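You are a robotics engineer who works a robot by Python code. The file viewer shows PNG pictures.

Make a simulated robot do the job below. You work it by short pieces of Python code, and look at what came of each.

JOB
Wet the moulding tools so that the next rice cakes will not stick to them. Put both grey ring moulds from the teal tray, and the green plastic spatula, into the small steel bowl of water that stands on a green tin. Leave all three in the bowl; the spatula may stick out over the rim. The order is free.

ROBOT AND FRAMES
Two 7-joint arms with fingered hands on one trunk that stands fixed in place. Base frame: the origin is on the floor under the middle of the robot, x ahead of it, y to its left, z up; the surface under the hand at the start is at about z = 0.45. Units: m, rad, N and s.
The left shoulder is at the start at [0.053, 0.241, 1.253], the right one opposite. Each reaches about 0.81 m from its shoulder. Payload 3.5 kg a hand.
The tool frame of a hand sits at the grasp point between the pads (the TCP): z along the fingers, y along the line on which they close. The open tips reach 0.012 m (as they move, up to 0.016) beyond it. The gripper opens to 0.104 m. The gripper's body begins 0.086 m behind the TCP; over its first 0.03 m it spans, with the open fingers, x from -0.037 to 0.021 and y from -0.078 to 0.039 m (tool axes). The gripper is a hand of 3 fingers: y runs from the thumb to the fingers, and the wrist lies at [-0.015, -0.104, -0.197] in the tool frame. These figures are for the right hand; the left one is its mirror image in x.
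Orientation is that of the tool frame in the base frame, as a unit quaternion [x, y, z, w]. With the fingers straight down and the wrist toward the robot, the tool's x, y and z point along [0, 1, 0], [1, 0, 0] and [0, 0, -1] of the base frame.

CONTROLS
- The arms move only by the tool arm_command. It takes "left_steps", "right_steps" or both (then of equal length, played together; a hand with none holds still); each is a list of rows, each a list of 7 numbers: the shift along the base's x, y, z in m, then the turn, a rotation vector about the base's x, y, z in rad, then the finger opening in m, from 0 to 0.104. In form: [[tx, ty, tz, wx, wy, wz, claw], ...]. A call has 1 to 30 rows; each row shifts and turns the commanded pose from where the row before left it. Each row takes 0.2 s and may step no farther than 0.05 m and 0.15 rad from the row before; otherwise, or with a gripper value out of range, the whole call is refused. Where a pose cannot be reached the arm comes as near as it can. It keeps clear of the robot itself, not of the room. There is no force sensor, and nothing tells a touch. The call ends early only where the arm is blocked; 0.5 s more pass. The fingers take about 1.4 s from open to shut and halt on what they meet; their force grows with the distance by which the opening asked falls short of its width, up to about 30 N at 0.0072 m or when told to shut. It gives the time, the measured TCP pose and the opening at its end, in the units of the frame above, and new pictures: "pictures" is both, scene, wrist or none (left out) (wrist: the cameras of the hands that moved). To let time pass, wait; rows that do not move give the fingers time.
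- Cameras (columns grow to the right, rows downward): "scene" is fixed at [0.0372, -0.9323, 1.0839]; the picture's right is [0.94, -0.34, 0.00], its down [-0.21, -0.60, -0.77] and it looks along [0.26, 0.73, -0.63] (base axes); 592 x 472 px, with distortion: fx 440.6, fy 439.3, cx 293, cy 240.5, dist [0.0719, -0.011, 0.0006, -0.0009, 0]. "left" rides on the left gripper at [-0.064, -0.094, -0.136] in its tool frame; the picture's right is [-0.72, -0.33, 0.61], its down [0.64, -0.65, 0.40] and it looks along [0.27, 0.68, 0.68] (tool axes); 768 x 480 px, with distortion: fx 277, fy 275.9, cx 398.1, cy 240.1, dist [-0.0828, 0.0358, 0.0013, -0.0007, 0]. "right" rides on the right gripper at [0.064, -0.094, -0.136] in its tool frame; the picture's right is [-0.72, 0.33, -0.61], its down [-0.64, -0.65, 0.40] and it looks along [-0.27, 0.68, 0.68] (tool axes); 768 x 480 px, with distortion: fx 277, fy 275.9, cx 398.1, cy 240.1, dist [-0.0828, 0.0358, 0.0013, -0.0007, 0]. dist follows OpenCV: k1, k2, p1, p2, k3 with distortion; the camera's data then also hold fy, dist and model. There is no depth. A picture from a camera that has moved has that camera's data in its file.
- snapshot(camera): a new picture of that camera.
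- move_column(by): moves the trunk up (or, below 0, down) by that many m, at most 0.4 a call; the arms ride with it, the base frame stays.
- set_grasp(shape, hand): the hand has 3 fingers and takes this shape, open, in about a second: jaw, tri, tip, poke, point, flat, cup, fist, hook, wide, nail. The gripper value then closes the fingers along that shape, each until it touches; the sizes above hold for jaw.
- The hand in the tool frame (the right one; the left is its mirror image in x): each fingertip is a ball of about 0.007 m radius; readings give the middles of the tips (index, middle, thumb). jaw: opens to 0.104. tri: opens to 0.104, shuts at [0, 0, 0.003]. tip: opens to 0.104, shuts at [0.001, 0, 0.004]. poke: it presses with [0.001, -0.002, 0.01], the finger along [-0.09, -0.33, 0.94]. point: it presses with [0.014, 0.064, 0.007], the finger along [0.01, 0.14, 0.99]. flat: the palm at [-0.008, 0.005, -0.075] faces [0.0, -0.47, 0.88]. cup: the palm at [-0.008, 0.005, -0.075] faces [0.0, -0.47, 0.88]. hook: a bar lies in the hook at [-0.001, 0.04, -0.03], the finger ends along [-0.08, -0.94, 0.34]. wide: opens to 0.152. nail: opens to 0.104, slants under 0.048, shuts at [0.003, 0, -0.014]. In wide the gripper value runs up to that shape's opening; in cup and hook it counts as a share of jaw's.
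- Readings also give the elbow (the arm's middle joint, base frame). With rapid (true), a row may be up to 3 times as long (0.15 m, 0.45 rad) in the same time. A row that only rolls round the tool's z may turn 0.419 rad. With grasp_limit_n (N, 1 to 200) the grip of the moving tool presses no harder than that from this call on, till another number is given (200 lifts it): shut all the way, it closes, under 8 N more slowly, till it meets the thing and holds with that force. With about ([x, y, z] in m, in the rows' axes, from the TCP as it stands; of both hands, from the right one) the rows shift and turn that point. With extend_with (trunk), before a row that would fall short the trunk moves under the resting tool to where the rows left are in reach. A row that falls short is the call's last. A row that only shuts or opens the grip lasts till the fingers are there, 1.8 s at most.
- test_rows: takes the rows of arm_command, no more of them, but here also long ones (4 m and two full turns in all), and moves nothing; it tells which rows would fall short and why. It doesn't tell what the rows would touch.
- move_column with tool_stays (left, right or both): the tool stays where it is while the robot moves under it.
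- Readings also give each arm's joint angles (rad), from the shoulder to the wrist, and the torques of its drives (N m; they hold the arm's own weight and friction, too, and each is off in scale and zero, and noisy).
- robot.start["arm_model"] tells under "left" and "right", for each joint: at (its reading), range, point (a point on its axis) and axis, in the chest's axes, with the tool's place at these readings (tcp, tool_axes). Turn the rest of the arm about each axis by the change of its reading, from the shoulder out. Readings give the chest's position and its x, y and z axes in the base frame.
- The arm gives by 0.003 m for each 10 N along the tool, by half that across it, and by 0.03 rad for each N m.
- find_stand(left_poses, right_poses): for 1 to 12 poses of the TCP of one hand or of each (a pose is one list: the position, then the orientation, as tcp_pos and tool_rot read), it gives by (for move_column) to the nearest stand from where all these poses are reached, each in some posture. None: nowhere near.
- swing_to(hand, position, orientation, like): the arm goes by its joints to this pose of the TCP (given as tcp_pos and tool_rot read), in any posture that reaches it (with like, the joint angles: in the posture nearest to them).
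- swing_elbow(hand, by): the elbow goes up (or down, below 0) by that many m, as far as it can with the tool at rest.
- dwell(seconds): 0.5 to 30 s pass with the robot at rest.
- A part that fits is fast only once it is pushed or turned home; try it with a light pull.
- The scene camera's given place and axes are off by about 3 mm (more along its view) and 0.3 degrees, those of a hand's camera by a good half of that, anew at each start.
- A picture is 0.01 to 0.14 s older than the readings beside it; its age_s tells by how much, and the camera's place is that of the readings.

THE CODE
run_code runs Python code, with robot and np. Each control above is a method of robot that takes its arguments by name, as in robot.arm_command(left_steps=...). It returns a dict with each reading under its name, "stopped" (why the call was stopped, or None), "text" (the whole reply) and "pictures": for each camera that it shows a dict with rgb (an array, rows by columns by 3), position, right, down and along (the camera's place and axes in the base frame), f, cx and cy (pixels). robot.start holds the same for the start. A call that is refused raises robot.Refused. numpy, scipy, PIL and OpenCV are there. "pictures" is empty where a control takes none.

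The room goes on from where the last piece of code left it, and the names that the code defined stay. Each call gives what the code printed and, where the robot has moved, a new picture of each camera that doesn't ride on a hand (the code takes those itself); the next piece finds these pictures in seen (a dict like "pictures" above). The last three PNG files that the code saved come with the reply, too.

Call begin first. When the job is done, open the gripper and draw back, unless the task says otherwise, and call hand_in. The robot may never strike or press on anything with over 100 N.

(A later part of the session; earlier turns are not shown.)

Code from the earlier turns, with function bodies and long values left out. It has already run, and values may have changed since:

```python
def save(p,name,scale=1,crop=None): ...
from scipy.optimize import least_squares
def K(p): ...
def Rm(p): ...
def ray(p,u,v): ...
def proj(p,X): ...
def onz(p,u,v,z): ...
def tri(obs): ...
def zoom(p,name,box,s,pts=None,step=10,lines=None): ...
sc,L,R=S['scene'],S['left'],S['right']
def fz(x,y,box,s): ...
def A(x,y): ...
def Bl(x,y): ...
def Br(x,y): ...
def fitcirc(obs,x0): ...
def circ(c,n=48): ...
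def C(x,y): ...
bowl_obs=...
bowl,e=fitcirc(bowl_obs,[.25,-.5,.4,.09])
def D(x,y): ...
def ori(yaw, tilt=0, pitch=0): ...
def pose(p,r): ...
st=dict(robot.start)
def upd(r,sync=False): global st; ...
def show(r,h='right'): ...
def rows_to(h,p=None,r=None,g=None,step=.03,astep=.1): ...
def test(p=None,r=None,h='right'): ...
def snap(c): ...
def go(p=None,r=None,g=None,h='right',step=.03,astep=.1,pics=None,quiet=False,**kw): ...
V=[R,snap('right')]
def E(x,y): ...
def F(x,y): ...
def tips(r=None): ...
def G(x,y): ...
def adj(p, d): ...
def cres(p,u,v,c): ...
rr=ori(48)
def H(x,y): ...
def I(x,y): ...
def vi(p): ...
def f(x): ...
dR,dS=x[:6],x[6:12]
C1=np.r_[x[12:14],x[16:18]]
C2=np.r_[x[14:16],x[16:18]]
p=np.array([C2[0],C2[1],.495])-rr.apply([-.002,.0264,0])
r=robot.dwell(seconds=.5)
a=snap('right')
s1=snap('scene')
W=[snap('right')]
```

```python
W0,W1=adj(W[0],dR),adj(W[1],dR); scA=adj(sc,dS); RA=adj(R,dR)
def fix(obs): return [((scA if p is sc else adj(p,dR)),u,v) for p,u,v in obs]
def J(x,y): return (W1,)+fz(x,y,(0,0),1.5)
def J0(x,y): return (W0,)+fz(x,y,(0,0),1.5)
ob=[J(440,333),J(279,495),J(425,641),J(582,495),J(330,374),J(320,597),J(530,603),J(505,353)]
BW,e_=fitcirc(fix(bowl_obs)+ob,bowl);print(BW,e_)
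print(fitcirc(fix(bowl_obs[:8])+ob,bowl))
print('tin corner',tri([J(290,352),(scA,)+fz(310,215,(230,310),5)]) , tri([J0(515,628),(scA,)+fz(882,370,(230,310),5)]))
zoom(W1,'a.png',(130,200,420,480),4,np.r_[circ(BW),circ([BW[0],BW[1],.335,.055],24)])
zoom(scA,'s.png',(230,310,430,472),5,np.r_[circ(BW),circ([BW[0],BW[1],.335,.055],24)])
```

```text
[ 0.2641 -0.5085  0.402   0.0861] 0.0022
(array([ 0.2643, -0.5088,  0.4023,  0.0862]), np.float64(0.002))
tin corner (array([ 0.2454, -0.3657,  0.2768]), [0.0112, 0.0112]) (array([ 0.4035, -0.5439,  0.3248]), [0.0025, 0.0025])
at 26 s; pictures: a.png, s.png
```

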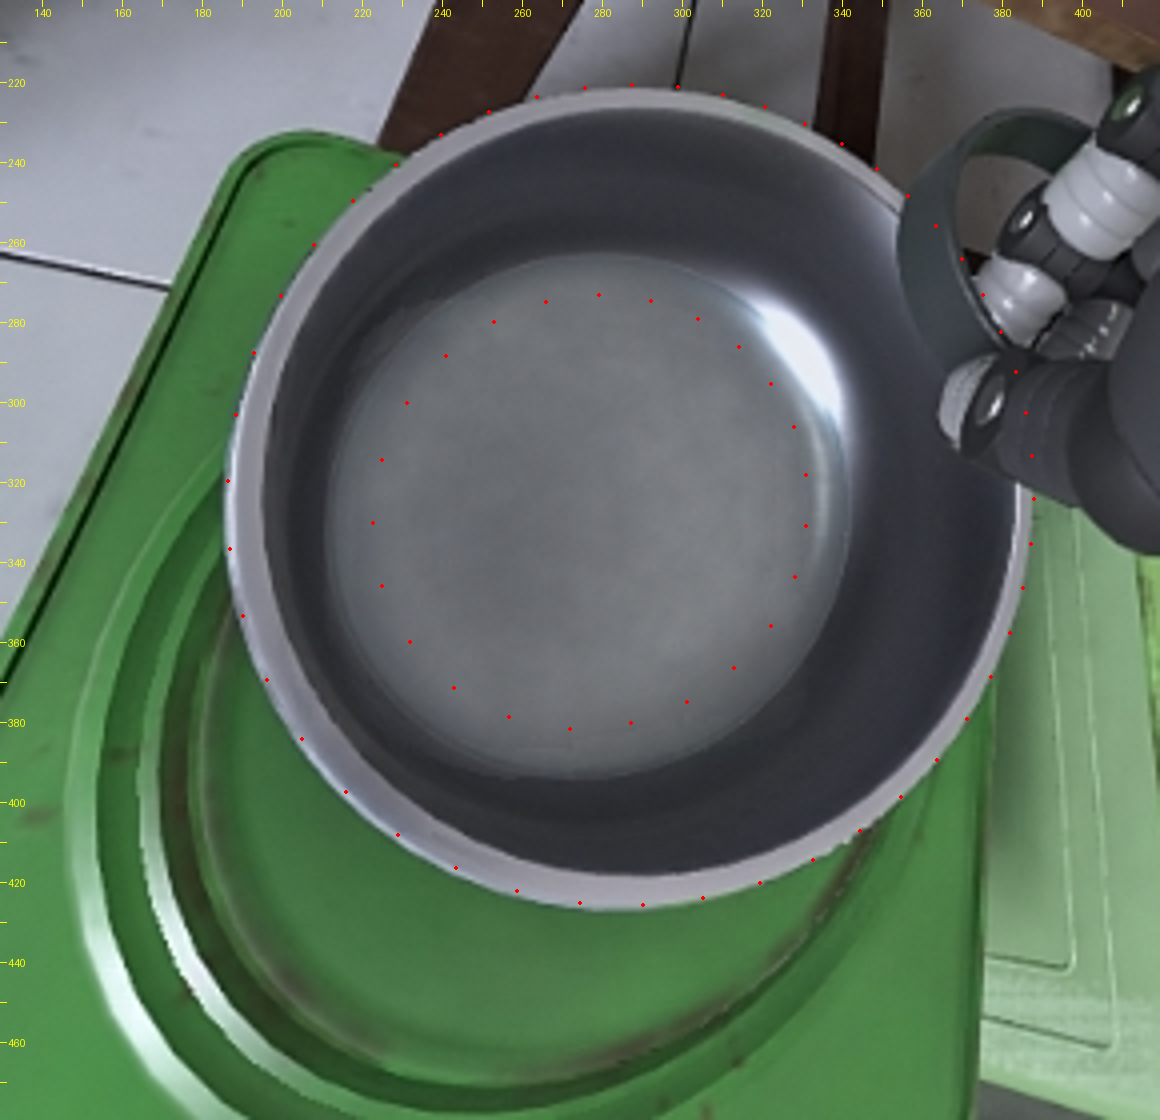

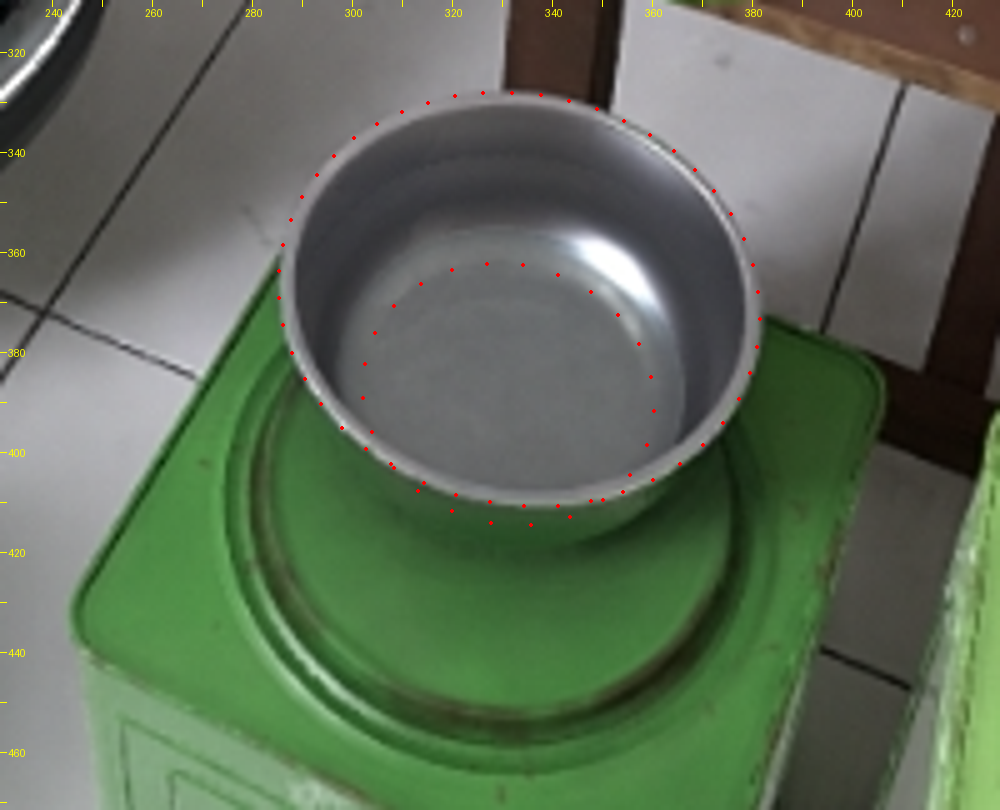

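```python
def Ks(x,y): return (scA,)+fz(x,y,(230,310),5)
def Kw(x,y): return (W1,)+fz(x,y,(130,200),4)
lid=[Ks(258,490),Ks(520,718),Ks(738,540),Ks(320,635),Ks(660,670),Ks(280,405),Kw(195,750),Kw(270,950),Kw(540,1075),Kw(740,985),Kw(850,845),Kw(225,610),Kw(400,1050)]
print(fitcirc(lid,[.26,-.53,.33,.09]))
bot=[Kw(325,520),Kw(600,253),Kw(850,480),Kw(570,780),Kw(400,330),Kw(400,705),Kw(770,690),Ks(335,380),Ks(685,390),Ks(500,230),Ks(390,275)]
print(fitcirc(bot,[.26,-.51,.34,.06]))
print('loop',tri([J0(410,335),J(484,109),(scA,)+A(349,496)[1:],(RA,)+C(343,148)[1:]]))
print('drop',tri([J0(347,470),J(441,180),(scA,)+A(262,604)[1:],(RA,)+C(301,508)[1:]]))
print('drop',tri([J0(560,510),J(617,277),(scA,)+A(541,700)[1:],(RA,)+C(843,396)[1:]]))
```

```text
(array([ 0.2463, -0.5394,  0.3302,  0.086 ]), np.float64(0.0024))
(array([ 0.2651, -0.5081,  0.3389,  0.0659]), np.float64(0.0019))
loop (array([ 0.4119, -0.2947,  0.4504]), [0.0003, 0.0012, 0.0014, 0.0006])
drop (array([ 0.3344, -0.3531,  0.4482]), [0.0003, 0.0009, 0.001, 0.0002])
drop (array([ 0.4332, -0.4577,  0.4484]), [0.0004, 0.0006, 0.0009, 0.0007])
at 26 s; pictures: none, as the robot has not moved
```

```python
BC=np.array([.2645,-.5085,0])
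def u(a): return np.array([np.cos(np.radians(a)),np.sin(np.radians(a)),0])
for yaw in (-20,0,20,60,90,110,130):
    print(yaw,end=' ');test(BC+[0,0,.345],ori(yaw))
for yaw in (-45,-17,0,20):
    print('sp',yaw,end=' ');test(BC+[0,0,.37],ori(yaw,28))
```

```text
-20 every row is in reach
right fingertips at the last pose, as now bent (base frame): [[0.273, -0.505, 0.341], [0.268, -0.521, 0.341], [0.257, -0.505, 0.342]]
0 every row is in reach
right fingertips at the last pose, as now bent (base frame): [[0.271, -0.502, 0.341], [0.272, -0.519, 0.341], [0.257, -0.508, 0.342]]
20 every row is in reach
right fingertips at the last pose, as now bent (base frame): [[0.268, -0.5, 0.341], [0.275, -0.515, 0.341], [0.257, -0.51, 0.342]]
60 right hand would fall short: row 5 (row 5: the arm is stretched; short by 0.008 m and 0.035 rad; the last pose is in reach with the trunk moved by -0.05 m; with extend_with the robot looks for a place from which the rows are in reach)
right fingertips at the last pose, as now bent (base frame): [[0.262, -0.499, 0.341], [0.278, -0.506, 0.341], [0.261, -0.514, 0.342]]
90 right hand would fall short: row 8, 9 (row 8: the arm is stretched; short by 0.008 m and 0.052 rad; the last pose is in reach with the trunk moved by -0.05 m; with extend_with the robot looks for a place from which the rows are in reach)
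right fingertips at the last pose, as now bent (base frame): [[0.258, -0.501, 0.341], [0.275, -0.5, 0.341], [0.264, -0.515, 0.342]]
110 right hand would fall short: row 9, 10, 11 (row 9: the arm is stretched; short by 0.004 m and 0.035 rad; the last pose is in reach with the trunk moved by -0.05 m; with extend_with the robot looks for a place from which the rows are in reach)
right fingertips at the last pose, as now bent (base frame): [[0.256, -0.504, 0.341], [0.272, -0.497, 0.341], [0.266, -0.515, 0.342]]
130 right hand would fall short: row 11, 12, 13 (row 11: the arm is stretched; short by 0.009 m and 0.105 rad; the last pose is in reach with the trunk moved by -0.05 m; with extend_with the robot looks for a place from which the rows are in reach)
right fingertips at the last pose, as now bent (base frame): [[0.255, -0.506, 0.341], [0.268, -0.494, 0.341], [0.269, -0.513, 0.342]]
sp -45 every row is in reach
right fingertips at the last pose, as now bent (base frame): [[0.274, -0.508, 0.37], [0.264, -0.519, 0.362], [0.26, -0.502, 0.368]]
sp -17 every row is in reach
right fingertips at the last pose, as now bent (base frame): [[0.273, -0.503, 0.369], [0.269, -0.518, 0.361], [0.258, -0.505, 0.367]]
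sp 0 right hand would fall short: row 4 (row 4: the arm is stretched; short by 0.009 m and 0.035 rad; the last pose is in reach with the trunk moved by -0.05 m; with extend_with the robot looks for a place from which the rows are in reach)
right fingertips at the last pose, as now bent (base frame): [[0.271, -0.501, 0.369], [0.272, -0.516, 0.361], [0.257, -0.507, 0.367]]
sp 20 right hand would fall short: row 4 (row 4: the arm is stretched; short by 0.026 m and 0.105 rad; the last pose is in reach with the trunk moved by -0.05 m; with extend_with the robot looks for a place from which the rows are in reach)
right fingertips at the last pose, as now bent (base frame): [[0.268, -0.499, 0.369], [0.274, -0.513, 0.361], [0.257, -0.509, 0.367]]
at 26 s; pictures: scene
```

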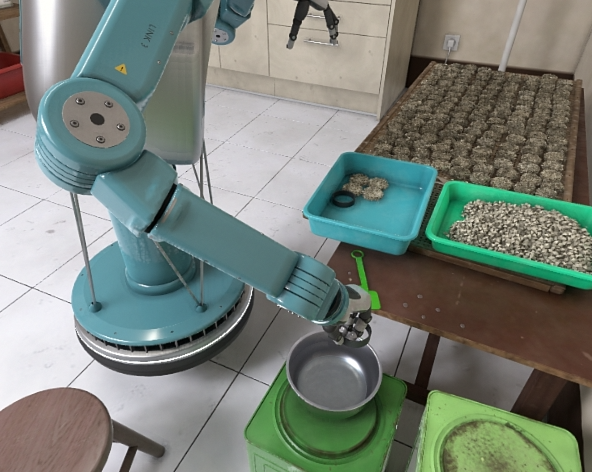

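```python
r=robot.move_column(by=-.07,tool_stays='right');upd(r,True);print(r['text'])
ra=ori(0)
pa=BC+u(0)*.031-ra.apply([-.002,.0264,0])
go(pa+[0,0,.42],ra,step=.015)
a=snap('right');zoom(adj(a,dR),'a.png',(150,130,500,480),3,np.r_[circ(BW),circ([BC[0],BC[1],.333,.058],24),circ([*(BC+u(0)*.031)[:2],.333,.0284],24)])
for yaw in (60,90,110):
    print(yaw,end=' ');test(BC+[0,0,.345],ori(yaw))
```

```text
time: 27.5
left_tcp_pos: [0.4876, 0.1691, 0.669]
left_tool_rot: [0.706, 0.707, -0.023, -0.021]
left_opening: 0.1035
left_shape: jaw
left_fingertips: [[-0.006, 0.0575, 0.0029], [0.0107, 0.0594, 0.0035], [0.0, -0.0583, 0.0018]]
left_joint angles: [0.922, 0.581, -0.642, 2.513, 0.424, -2.012, 0.96]
left_joint torques: [5.98, 1.62, 2.19, 1.4, -0.31, 0.35, 0.08]
left_elbow: [0.3126, 0.3911, 0.7026]
right_tcp_pos: [0.2695, -0.5205, 0.4999]
right_tool_rot: [0.573, 0.819, -0.002, 0.002]
right_opening: 0.0054
right_shape: jaw
right_fingertips: [[0.0058, 0.0066, 0.0032], [-0.0103, 0.0079, 0.004], [0.0004, -0.0074, 0.002]]
right_joint angles: [-0.915, 0.761, 0.749, 1.824, 1.97, -0.606, -1.297]
right_joint torques: [-3.6, 2.49, 4.26, 0.94, 0.3, 0.17, -0.02]
right_elbow: [-0.0234, -0.4638, 0.8641]
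trunk travel left (down, up): [-0.029, 0.725]
chest position: [0.1559, 0.0, 0.9344]
chest axes: [[0.9007, 0.0, -0.4344], [0.0, 1.0, 0.0], [0.4344, 0.0, 0.9007]]
t 29.0 stopped None pos [0.2691, -0.5061, 0.4187] rot [0.708, 0.707, 0.001, -0.001] open 0.0054 
  q [-0.782, 0.817, 0.37, 1.745, 1.847, -0.147, -0.976] tau [-4.46, 3.8, 3.53, 1.83, 0.01, 0.38, 0.01] elbow [-0.0038, -0.4669, 0.833]
60 every row is in reach
right fingertips at the last pose, as now bent (base frame): [[0.262, -0.5, 0.342], [0.277, -0.508, 0.341], [0.26, -0.515, 0.343]]
90 every row is in reach
right fingertips at the last pose, as now bent (base frame): [[0.258, -0.502, 0.342], [0.275, -0.501, 0.341], [0.264, -0.516, 0.343]]
110 every row is in reach
right fingertips at the last pose, as now bent (base frame): [[0.255, -0.505, 0.341], [0.271, -0.498, 0.34], [0.266, -0.516, 0.342]]
at 29 s; pictures: scene, a.png
```

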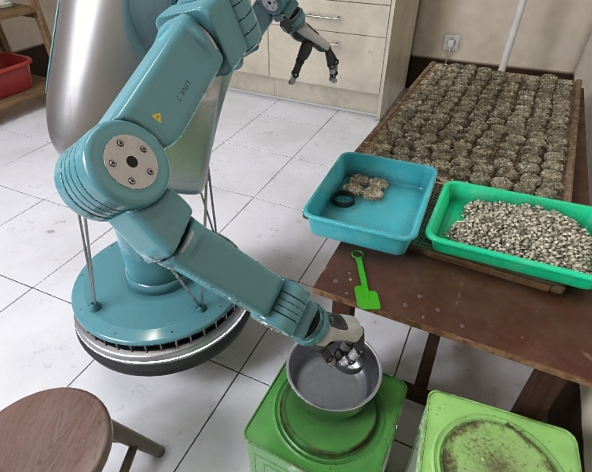

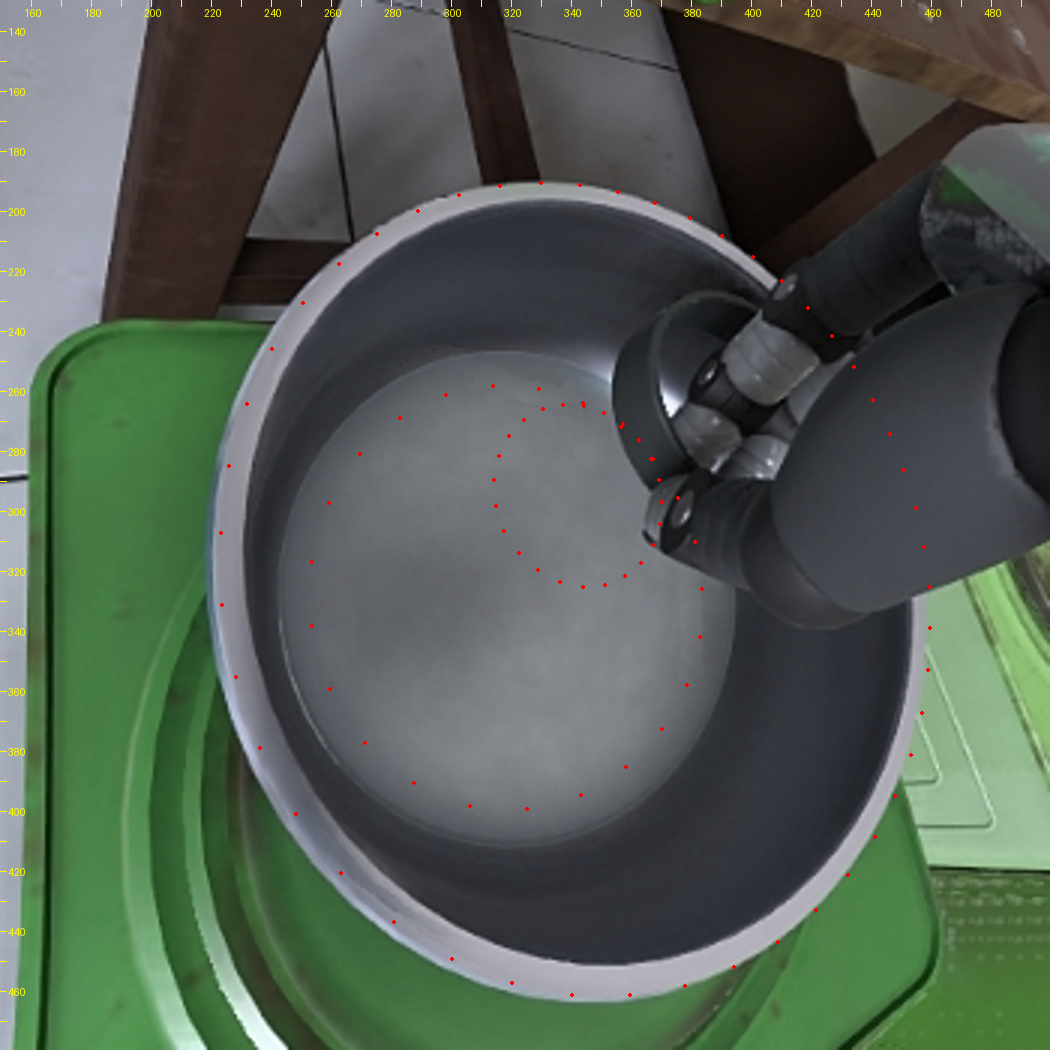

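```python
go(pa+[0,0,.365],step=.008)
a=snap('right');zoom(adj(a,dR),'a.png',(180,90,530,440),3,np.r_[circ(BW),circ([BC[0],BC[1],.333,.058],24),circ([*(BC+u(0)*.031)[:2],.333,.0284],24)])
go(pa+[0,0,.349],step=.004)
a=snap('right');zoom(adj(a,dR),'b.png',(180,90,530,440),3,np.r_[circ(BW),circ([BC[0],BC[1],.333,.058],24),circ([*(BC+u(0)*.031)[:2],.333,.0284],24)])
zoom(adj(snap('scene'),dS),'s.png',(230,310,430,472),5,circ(BW))
```

```text
t 30.8 stopped None pos [0.269, -0.5075, 0.3639] rot [0.707, 0.707, 0.001, -0.003] open 0.0057 
  q [-0.511, 0.661, 0.302, 1.52, 1.847, -0.295, -1.185] tau [-3.59, 5.15, 3.58, 2.23, 0.14, 0.24, -0.04] elbow [0.0012, -0.4324, 0.769]
t 32.1 stopped None pos [0.2688, -0.5083, 0.3517] rot [0.708, 0.707, 0.001, -0.001] open 0.0057 
  q [-0.452, 0.625, 0.3, 1.461, 1.852, -0.328, -1.244] tau [-3.72, 5.21, 1.65, 1.06, -0.22, 0.42, -0.12] elbow [0.0043, -0.4259, 0.7537]
at 32 s; pictures: scene, a.png, b.png, s.png
```

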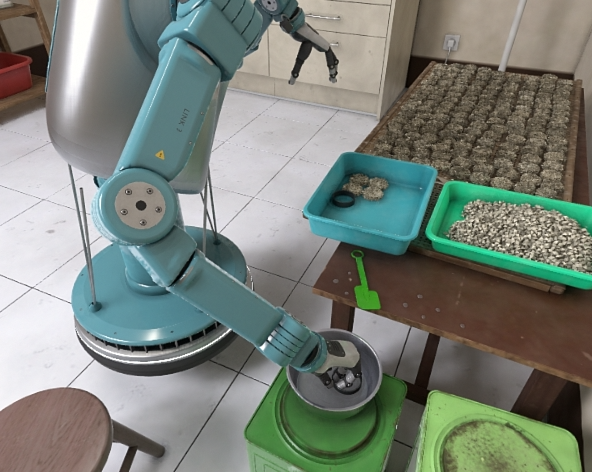

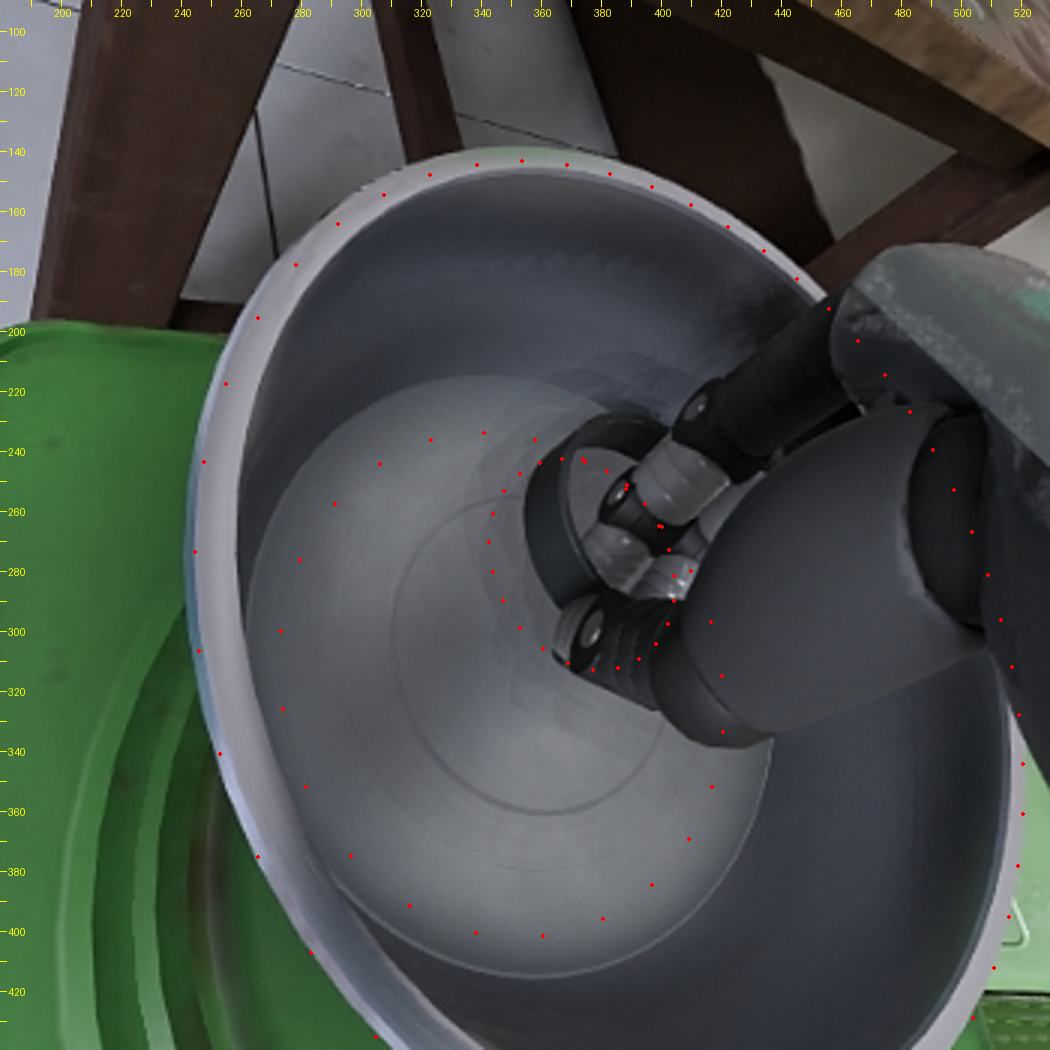

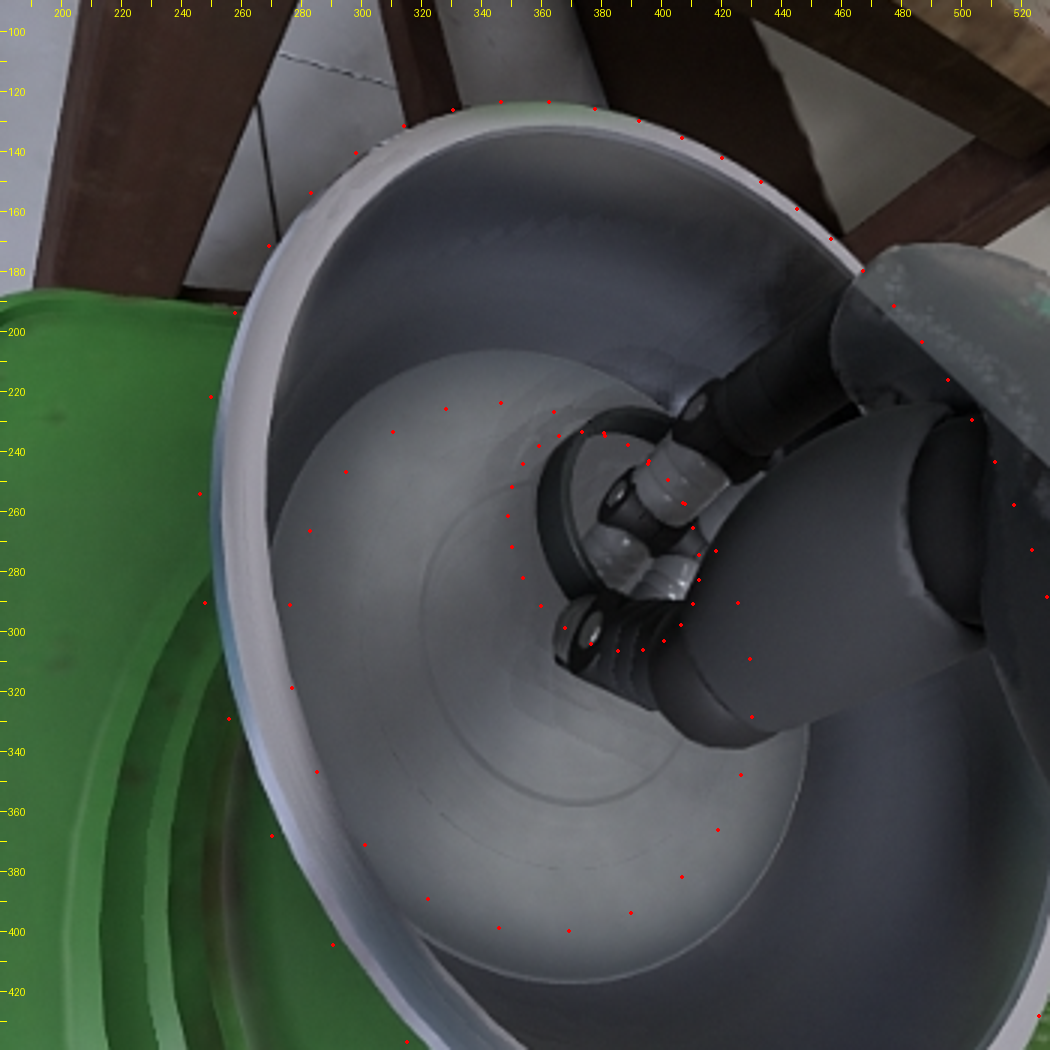

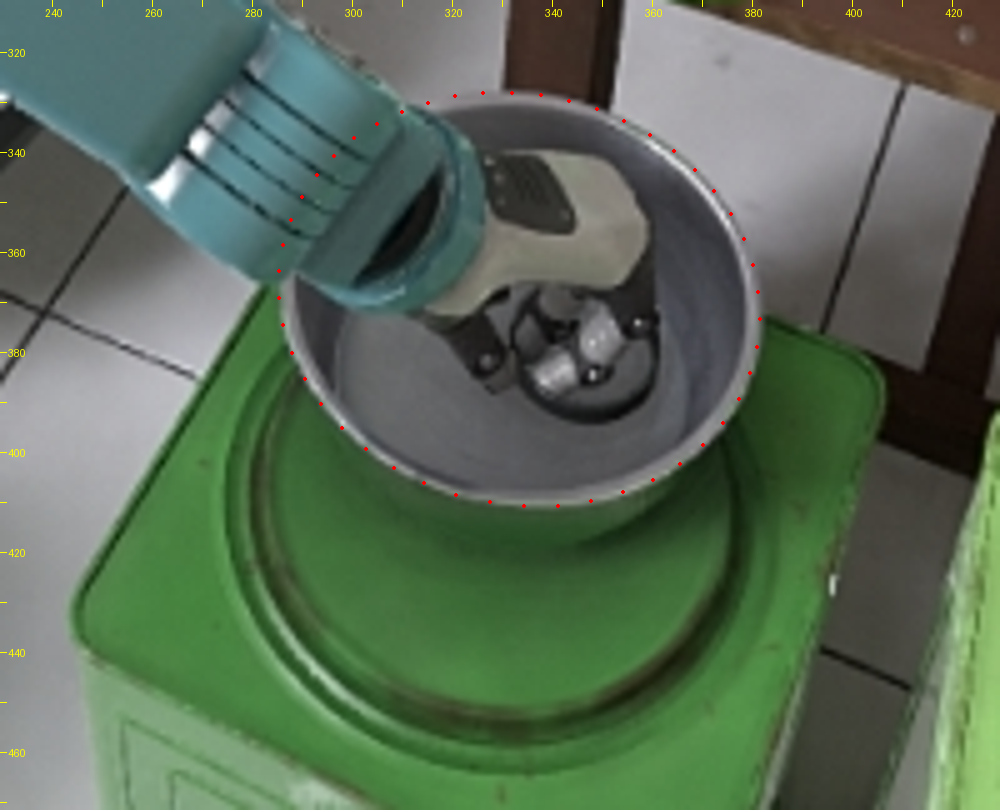

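```python
go(pa+[0,0,.353],step=.004)
go(g=.022);r=robot.dwell(seconds=.5)
go(pa+[0,0,.375],step=.006)
a=snap('right');zoom(adj(a,dR),'a.png',(180,110,530,460),3)
go(pa+[0,0,.47],step=.015)
a=snap('right');zoom(adj(a,dR),'b.png',(150,170,460,480),3.4)
zoom(adj(snap('scene'),dS),'s.png',(230,310,430,472),5,circ(BW))
```

```text
t 32.6 stopped None pos [0.2686, -0.5081, 0.3519] rot [0.707, 0.707, 0.001, -0.002] open 0.0057 
  q [-0.459, 0.628, 0.298, 1.468, 1.848, -0.325, -1.237] tau [-3.85, 5.93, 3.2, 2.12, 0.06, 0.21, -0.02] elbow [0.004, -0.4247, 0.7554]
t 33.9 stopped None pos [0.2683, -0.5074, 0.3526] rot [0.707, 0.707, 0.001, -0.002] open 0.0281 
  q [-0.459, 0.628, 0.298, 1.47, 1.848, -0.325, -1.236] tau [-3.89, 5.05, 3.14, 1.65, 0.12, 0.06, -0.08] elbow [0.004, -0.4247, 0.7554]
t 35.6 stopped None pos [0.2688, -0.5056, 0.3731] rot [0.707, 0.707, 0.001, -0.002] open 0.023 
  q [-0.55, 0.679, 0.314, 1.562, 1.824, -0.278, -1.136] tau [-3.56, 4.85, 3.7, 2.03, 0.19, 0.12, -0.05] elbow [-0.0032, -0.4391, 0.7793]
t 37.5 stopped None pos [0.2697, -0.5064, 0.4715] rot [0.707, 0.707, 0.001, -0.002] open 0.023 
  q [-1.073, 0.902, 0.552, 1.918, 1.81, -0.059, -0.796] tau [-3.9, 0.06, 3.79, 1.74, 0.03, 0.34, -0.02] elbow [0.0016, -0.486, 0.893]
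at 37 s; pictures: scene, a.png, b.png, s.png
```

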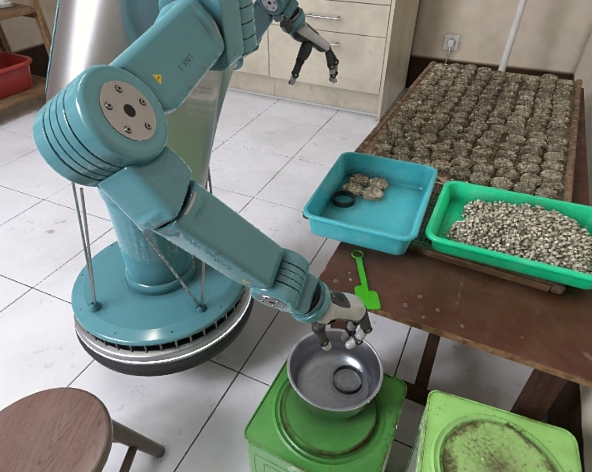

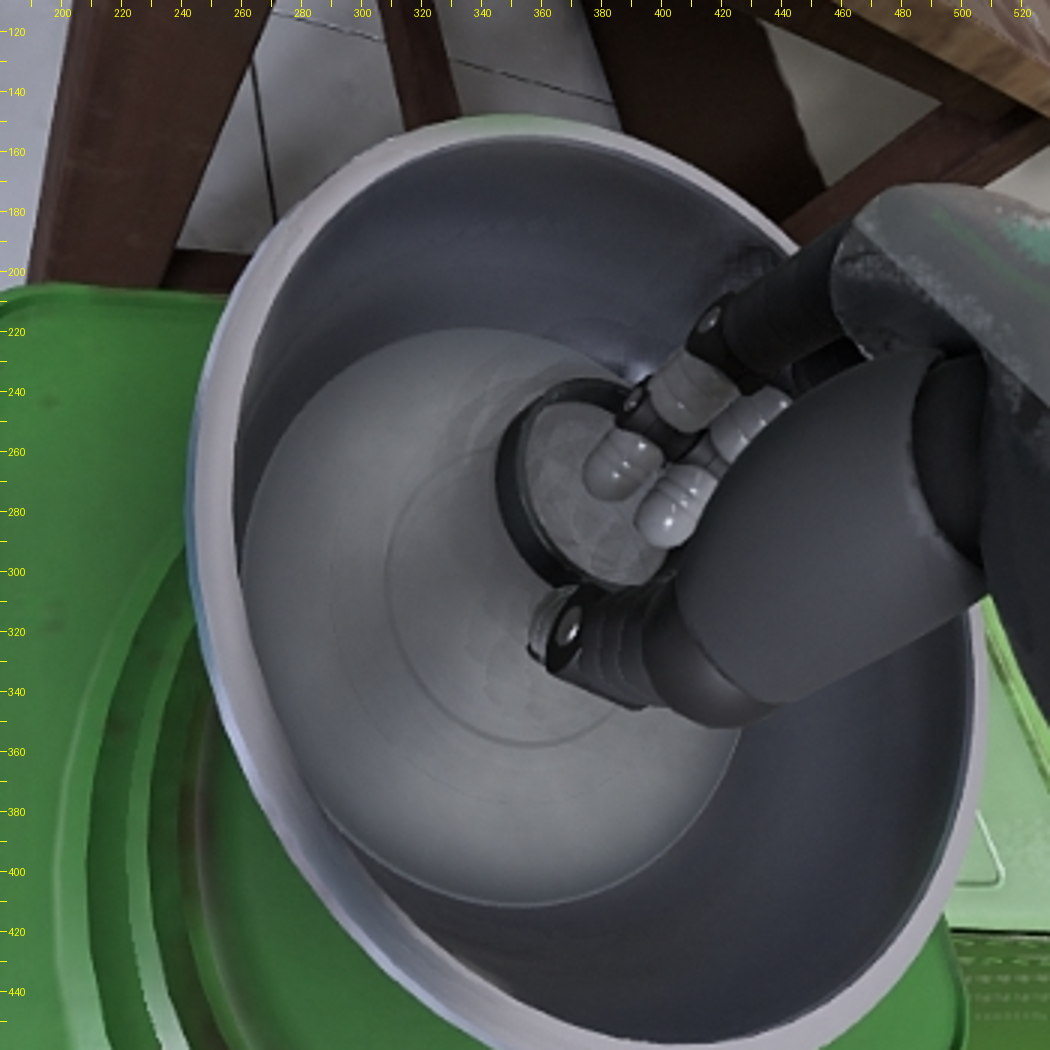

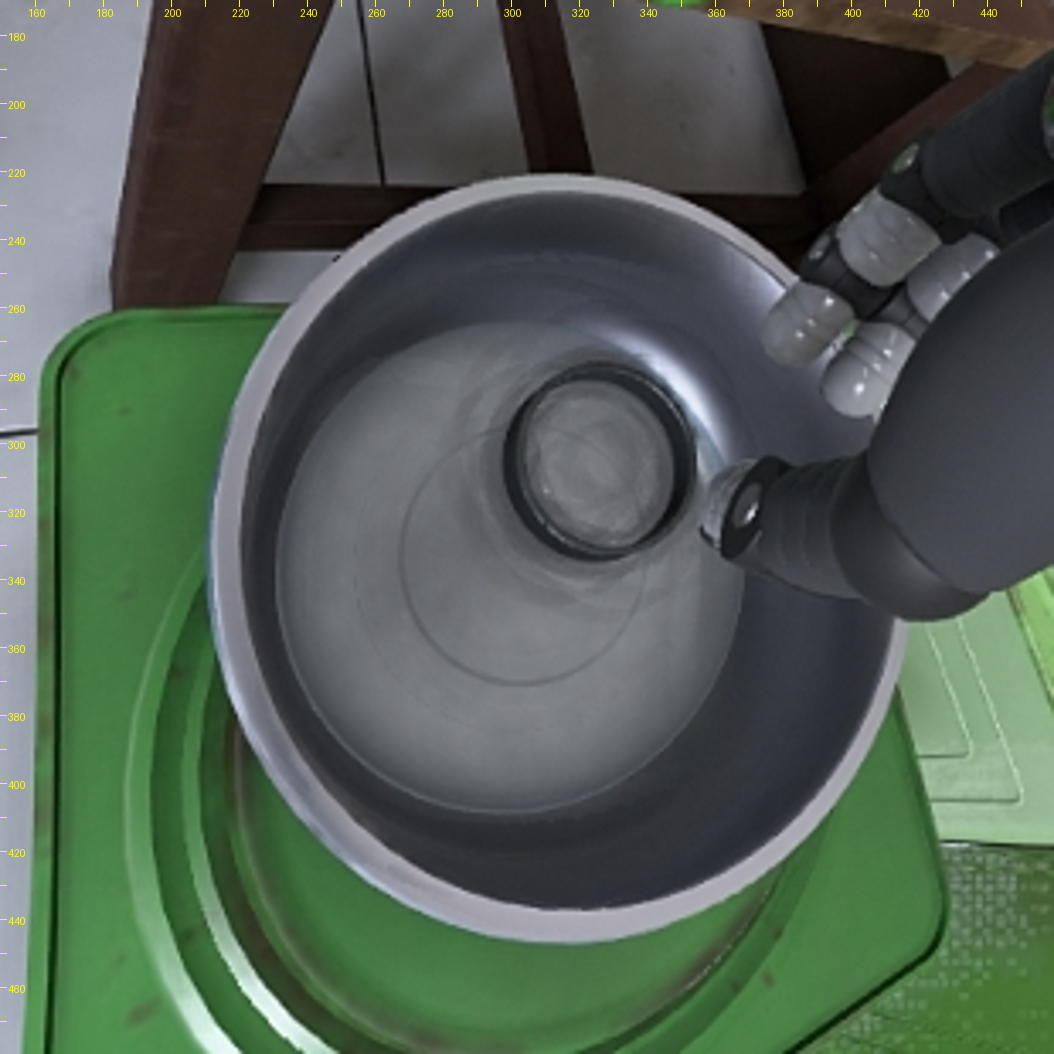

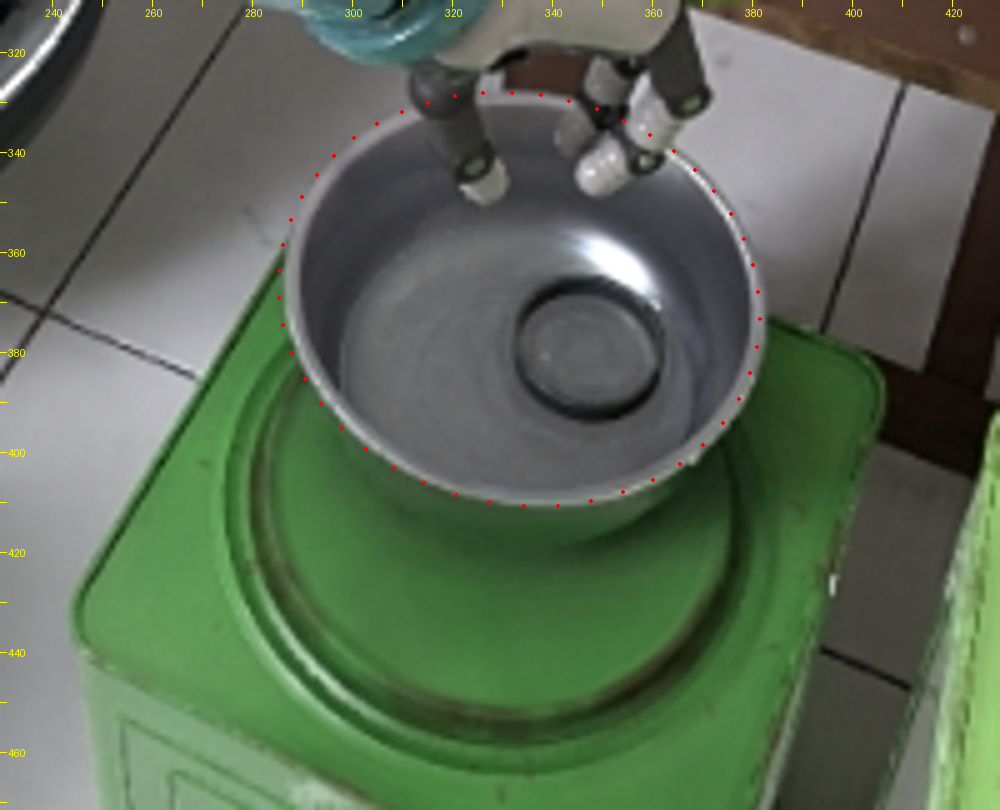

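```python
a1=adj(a,dR); s2=adj(snap('scene'),dS)
def Pa(x,y): return (a1,)+fz(x,y,(150,170),3.4)
def Ps(x,y): return (s2,)+fz(x,y,(230,310),5)
print('rim',fitcirc([Pa(560,173),Pa(208,560),Pa(560,944),Pa(906,630),Pa(330,260),Pa(310,810),Pa(800,850),Pa(740,235),Ps(283,280),Ps(767,320),Ps(540,506),Ps(515,90),Ps(690,463),Ps(350,430)],BW))
print('water',fitcirc([Pa(276,580),Pa(500,322),Pa(500,812),Pa(744,590),Pa(345,742),Pa(680,735),Pa(350,395),Ps(340,375),Ps(692,385),Ps(500,228),Ps(400,272)],[.265,-.508,.34,.066]))
print('stamp',fitcirc([Pa(401,560),Pa(520,685),Pa(645,580),Pa(440,465),Pa(440,650),Pa(610,650),Ps(420,370),Ps(460,440)],[.265,-.508,.34,.036]))
print('ringA',fitcirc([Pa(600,361),Pa(697,460),Pa(515,460),Pa(610,553),Ps(515,345),Ps(664,350),Ps(590,275),Ps(595,412)],[.295,-.508,.35,.028]))
go([.30,-.47,.56],ori(10),g=.026,step=.02)
rb=ori(58)
pb=np.array([C1[0],C1[1],0])-rb.apply([-.002,.0264,0])
go(pb+[0,0,.60],rb,step=.03)
go(pb+[0,0,.545],step=.015)
a=snap('right');V.append(a);zoom(adj(a,dR),'a.png',(200,130,500,400),4,np.r_[circ(C1,16),tips()])
```

```text
rim (array([ 0.2662, -0.5079,  0.4003,  0.0866]), np.float64(0.0016))
water (array([ 0.2674, -0.5093,  0.3385,  0.0671]), np.float64(0.0027))
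stamp (array([ 0.2642, -0.5067,  0.3425,  0.035 ]), np.float64(0.0021))
ringA (array([ 0.2963, -0.5093,  0.3496,  0.0288]), np.float64(0.0007))
t 39.0 stopped None pos [0.2988, -0.4707, 0.5594] rot [0.643, 0.766, -0.001, -0.001] open 0.0263 
  q [-1.054, 0.71, 0.878, 2.199, 1.459, -0.497, -0.532] tau [-4.23, 1.01, 4.33, 1.85, 0.24, 0.54, -0.07] elbow [-0.0387, -0.452, 0.8956]
t 40.8 stopped None pos [0.3791, -0.2911, 0.5802] rot [0.449, 0.894, -0.002, -0.001] open 0.0263 
  q [-0.494, 0.97, 0.421, 2.517, 0.946, -0.885, -0.098] tau [-0.42, 4.34, 3.54, 3.41, 0.16, 0.66, -0.07] elbow [0.0587, -0.4942, 0.808]
time: 40.8
left_tcp_pos: [0.4879, 0.1672, 0.6673]
left_tool_rot: [0.706, 0.708, -0.024, -0.022]
left_opening: 0.1035
left_shape: jaw
left_fingertips: [[-0.006, 0.0575, 0.0029], [0.0107, 0.0594, 0.0035], [0.0, -0.0583, 0.0018]]
left_joint angles: [0.922, 0.581, -0.644, 2.513, 0.424, -2.011, 0.962]
left_joint torques: [5.9, 1.96, 2.33, 1.7, -0.26, 0.34, 0.09]
left_elbow: [0.3169, 0.3914, 0.7036]
right_tcp_pos: [0.3791, -0.2911, 0.5802]
right_tool_rot: [0.449, 0.894, -0.002, -0.001]
right_opening: 0.0263
right_shape: jaw
right_fingertips: [[0.0059, 0.0198, 0.004], [-0.011, 0.0198, 0.0036], [-0.0007, -0.0206, 0.0031]]
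right_joint angles: [-0.494, 0.97, 0.421, 2.517, 0.946, -0.885, -0.098]
right_joint torques: [-0.42, 4.34, 3.54, 3.41, 0.16, 0.66, -0.07]
right_elbow: [0.0587, -0.4942, 0.808]
right hand out of reach, approached as far as the arm can: row 7 (row 7: joint 4 at its end (1 is at the shoulder); short by 0.01 m and 0.017 rad)
right joints allow a turn about the tool's z of: [0.0, -4.189]
trunk travel left (down, up): [-0.029, 0.725]
chest position: [0.1564, -0.0, 0.9328]
chest axes: [[0.9006, 0.0, -0.4346], [0.0, 1.0, 0.0], [0.4346, 0.0, 0.9006]]
Traceback (most recent call last):
  File "code24", line 12, in <module>
    go(pb+[0,0,.60],rb,step=.03)
    ~~^^^^^^^^^^^^^^^^^^^^^^^^^^
  File "code6", line 15, in go
    print(res['text']); raise RuntimeError('move fell short or stopped')
                        ^^^^^^^^^^^^^^^^^^^^^^^^^^^^^^^^^^^^^^^^^^^^^^^^
RuntimeError: move fell short or stopped
at 41 s; pictures: scene
```

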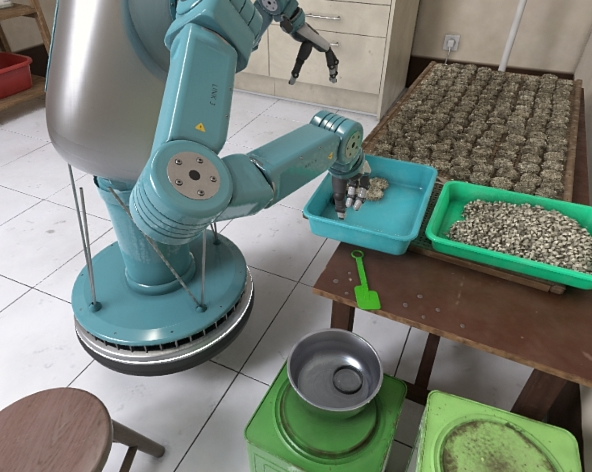

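```python
r=robot.move_column(by=.07,tool_stays='right');upd(r,True);show(r);print(r['chest position'],r['left_tcp_pos'])
test(pb+[0,0,.58],rb)
go(pb+[0,0,.58],rb,step=.03)
go(pb+[0,0,.545],step=.015)
a=snap('right');V.append(a);zoom(adj(a,dR),'a.png',(200,130,500,400),4,np.r_[circ(C1,16),tips()])
```

```text
t 42.6 stopped None pos [0.3793, -0.2907, 0.5799] rot [0.449, 0.894, 0.0, -0.002] open 0.0263 
  q [-0.288, 0.939, 0.042, 2.253, 0.853, -0.792, -0.171] tau [0.94, 6.0, 3.81, 4.3, 0.08, 0.61, -0.02] elbow [0.0595, -0.4823, 0.8391]
[0.1222, -0.0005, 1.0035] [0.4866, 0.1671, 0.7374]
every row is in reach
right fingertips at the last pose, as now bent (base frame): [[0.448, -0.127, 0.577], [0.462, -0.136, 0.577], [0.431, -0.165, 0.578]]
t 44.3 stopped None pos [0.4422, -0.1461, 0.5799] rot [0.275, 0.961, 0.0, -0.002] open 0.0263 
  q [0.396, 0.653, -0.511, 2.098, 0.799, -1.138, -0.33] tau [4.94, 3.8, 3.12, 4.59, 0.2, 0.64, -0.03] elbow [0.1779, -0.413, 0.7515]
t 45.3 stopped None pos [0.4422, -0.1461, 0.546] rot [0.276, 0.961, 0.001, -0.002] open 0.0263 
  q [0.374, 0.63, -0.539, 1.993, 0.784, -1.042, -0.396] tau [4.72, 2.97, 2.71, 4.93, 0.18, 0.62, -0.07] elbow [0.1727, -0.4051, 0.7454]
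at 45 s; pictures: scene, a.png
```

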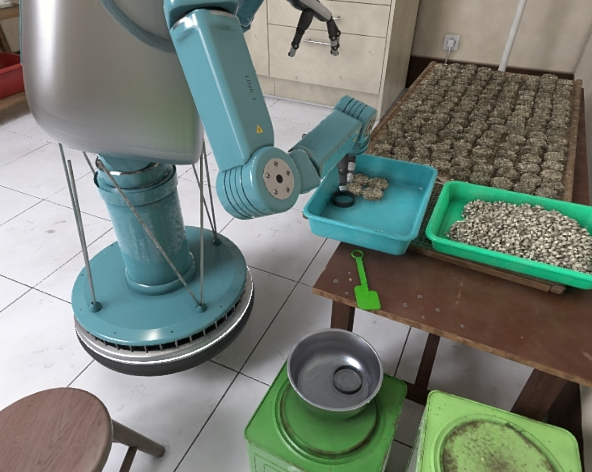

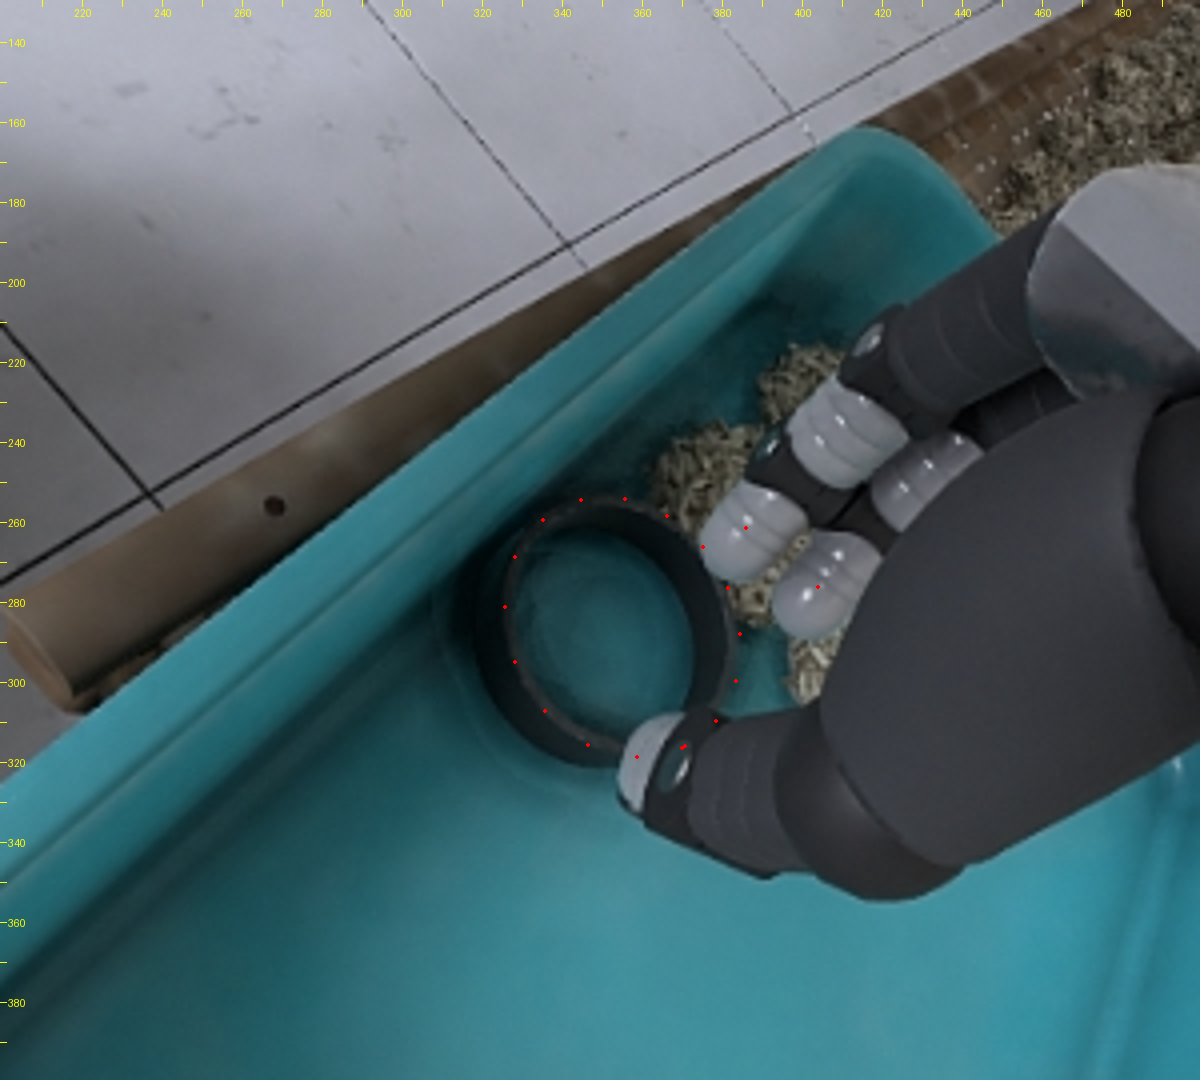

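```python
aa=adj(a,dR)
def Q(x,y): return (aa,)+fz(x,y,(200,130),4)
obs=[Q(605,494),Q(502,605),Q(734,640),Q(540,715),Q(540,518),Q(680,525),Q(590,747)]
s_=least_squares(lambda c:[cres(p_,u_,v_,np.r_[c,C1[2:]]) for p_,u_,v_ in obs],C1[:2]);print(s_.x,C1,s_.fun.round(1))
C1n=np.r_[s_.x,C1[2:]]
for q in (Q(400,570),Q(700,325),Q(100,810)):
    print(rb.inv().apply(onz(*q,.53)-(pb+[0,0,.484])).round(3))
pb=np.array([C1n[0],C1n[1],0])-rb.apply([-.001,.0264,0])
go(pb+[0,0,.503],step=.008)
a=snap('right');zoom(adj(a,dR),'a.png',(240,130,500,400),4,np.r_[circ(C1n,16),tips()])
zoom(adj(snap('scene'),dS),'s.png',(300,150,410,240),9,np.r_[circ(C1n,16),tips()])
```

```text
[ 0.45629715 -0.12480294] [ 0.45743492 -0.12489892  0.48644841  0.02841448] [ 0.5 -0.6 -0.6  0.7 -0.3  0.4 -0. ]
[ 0.046 -0.018 -0.046]
[ 0.029  0.063 -0.046]
[ 0.057 -0.066 -0.046]
t 47.0 stopped None pos [0.4432, -0.1464, 0.5029] rot [0.276, 0.961, 0.001, -0.002] open 0.0263 
  q [0.363, 0.593, -0.576, 1.852, 0.785, -0.93, -0.483] tau [4.97, 3.12, 2.69, 4.81, 0.2, 0.58, -0.05] elbow [0.1708, -0.3985, 0.7395]
at 47 s; pictures: scene, a.png, s.png
```

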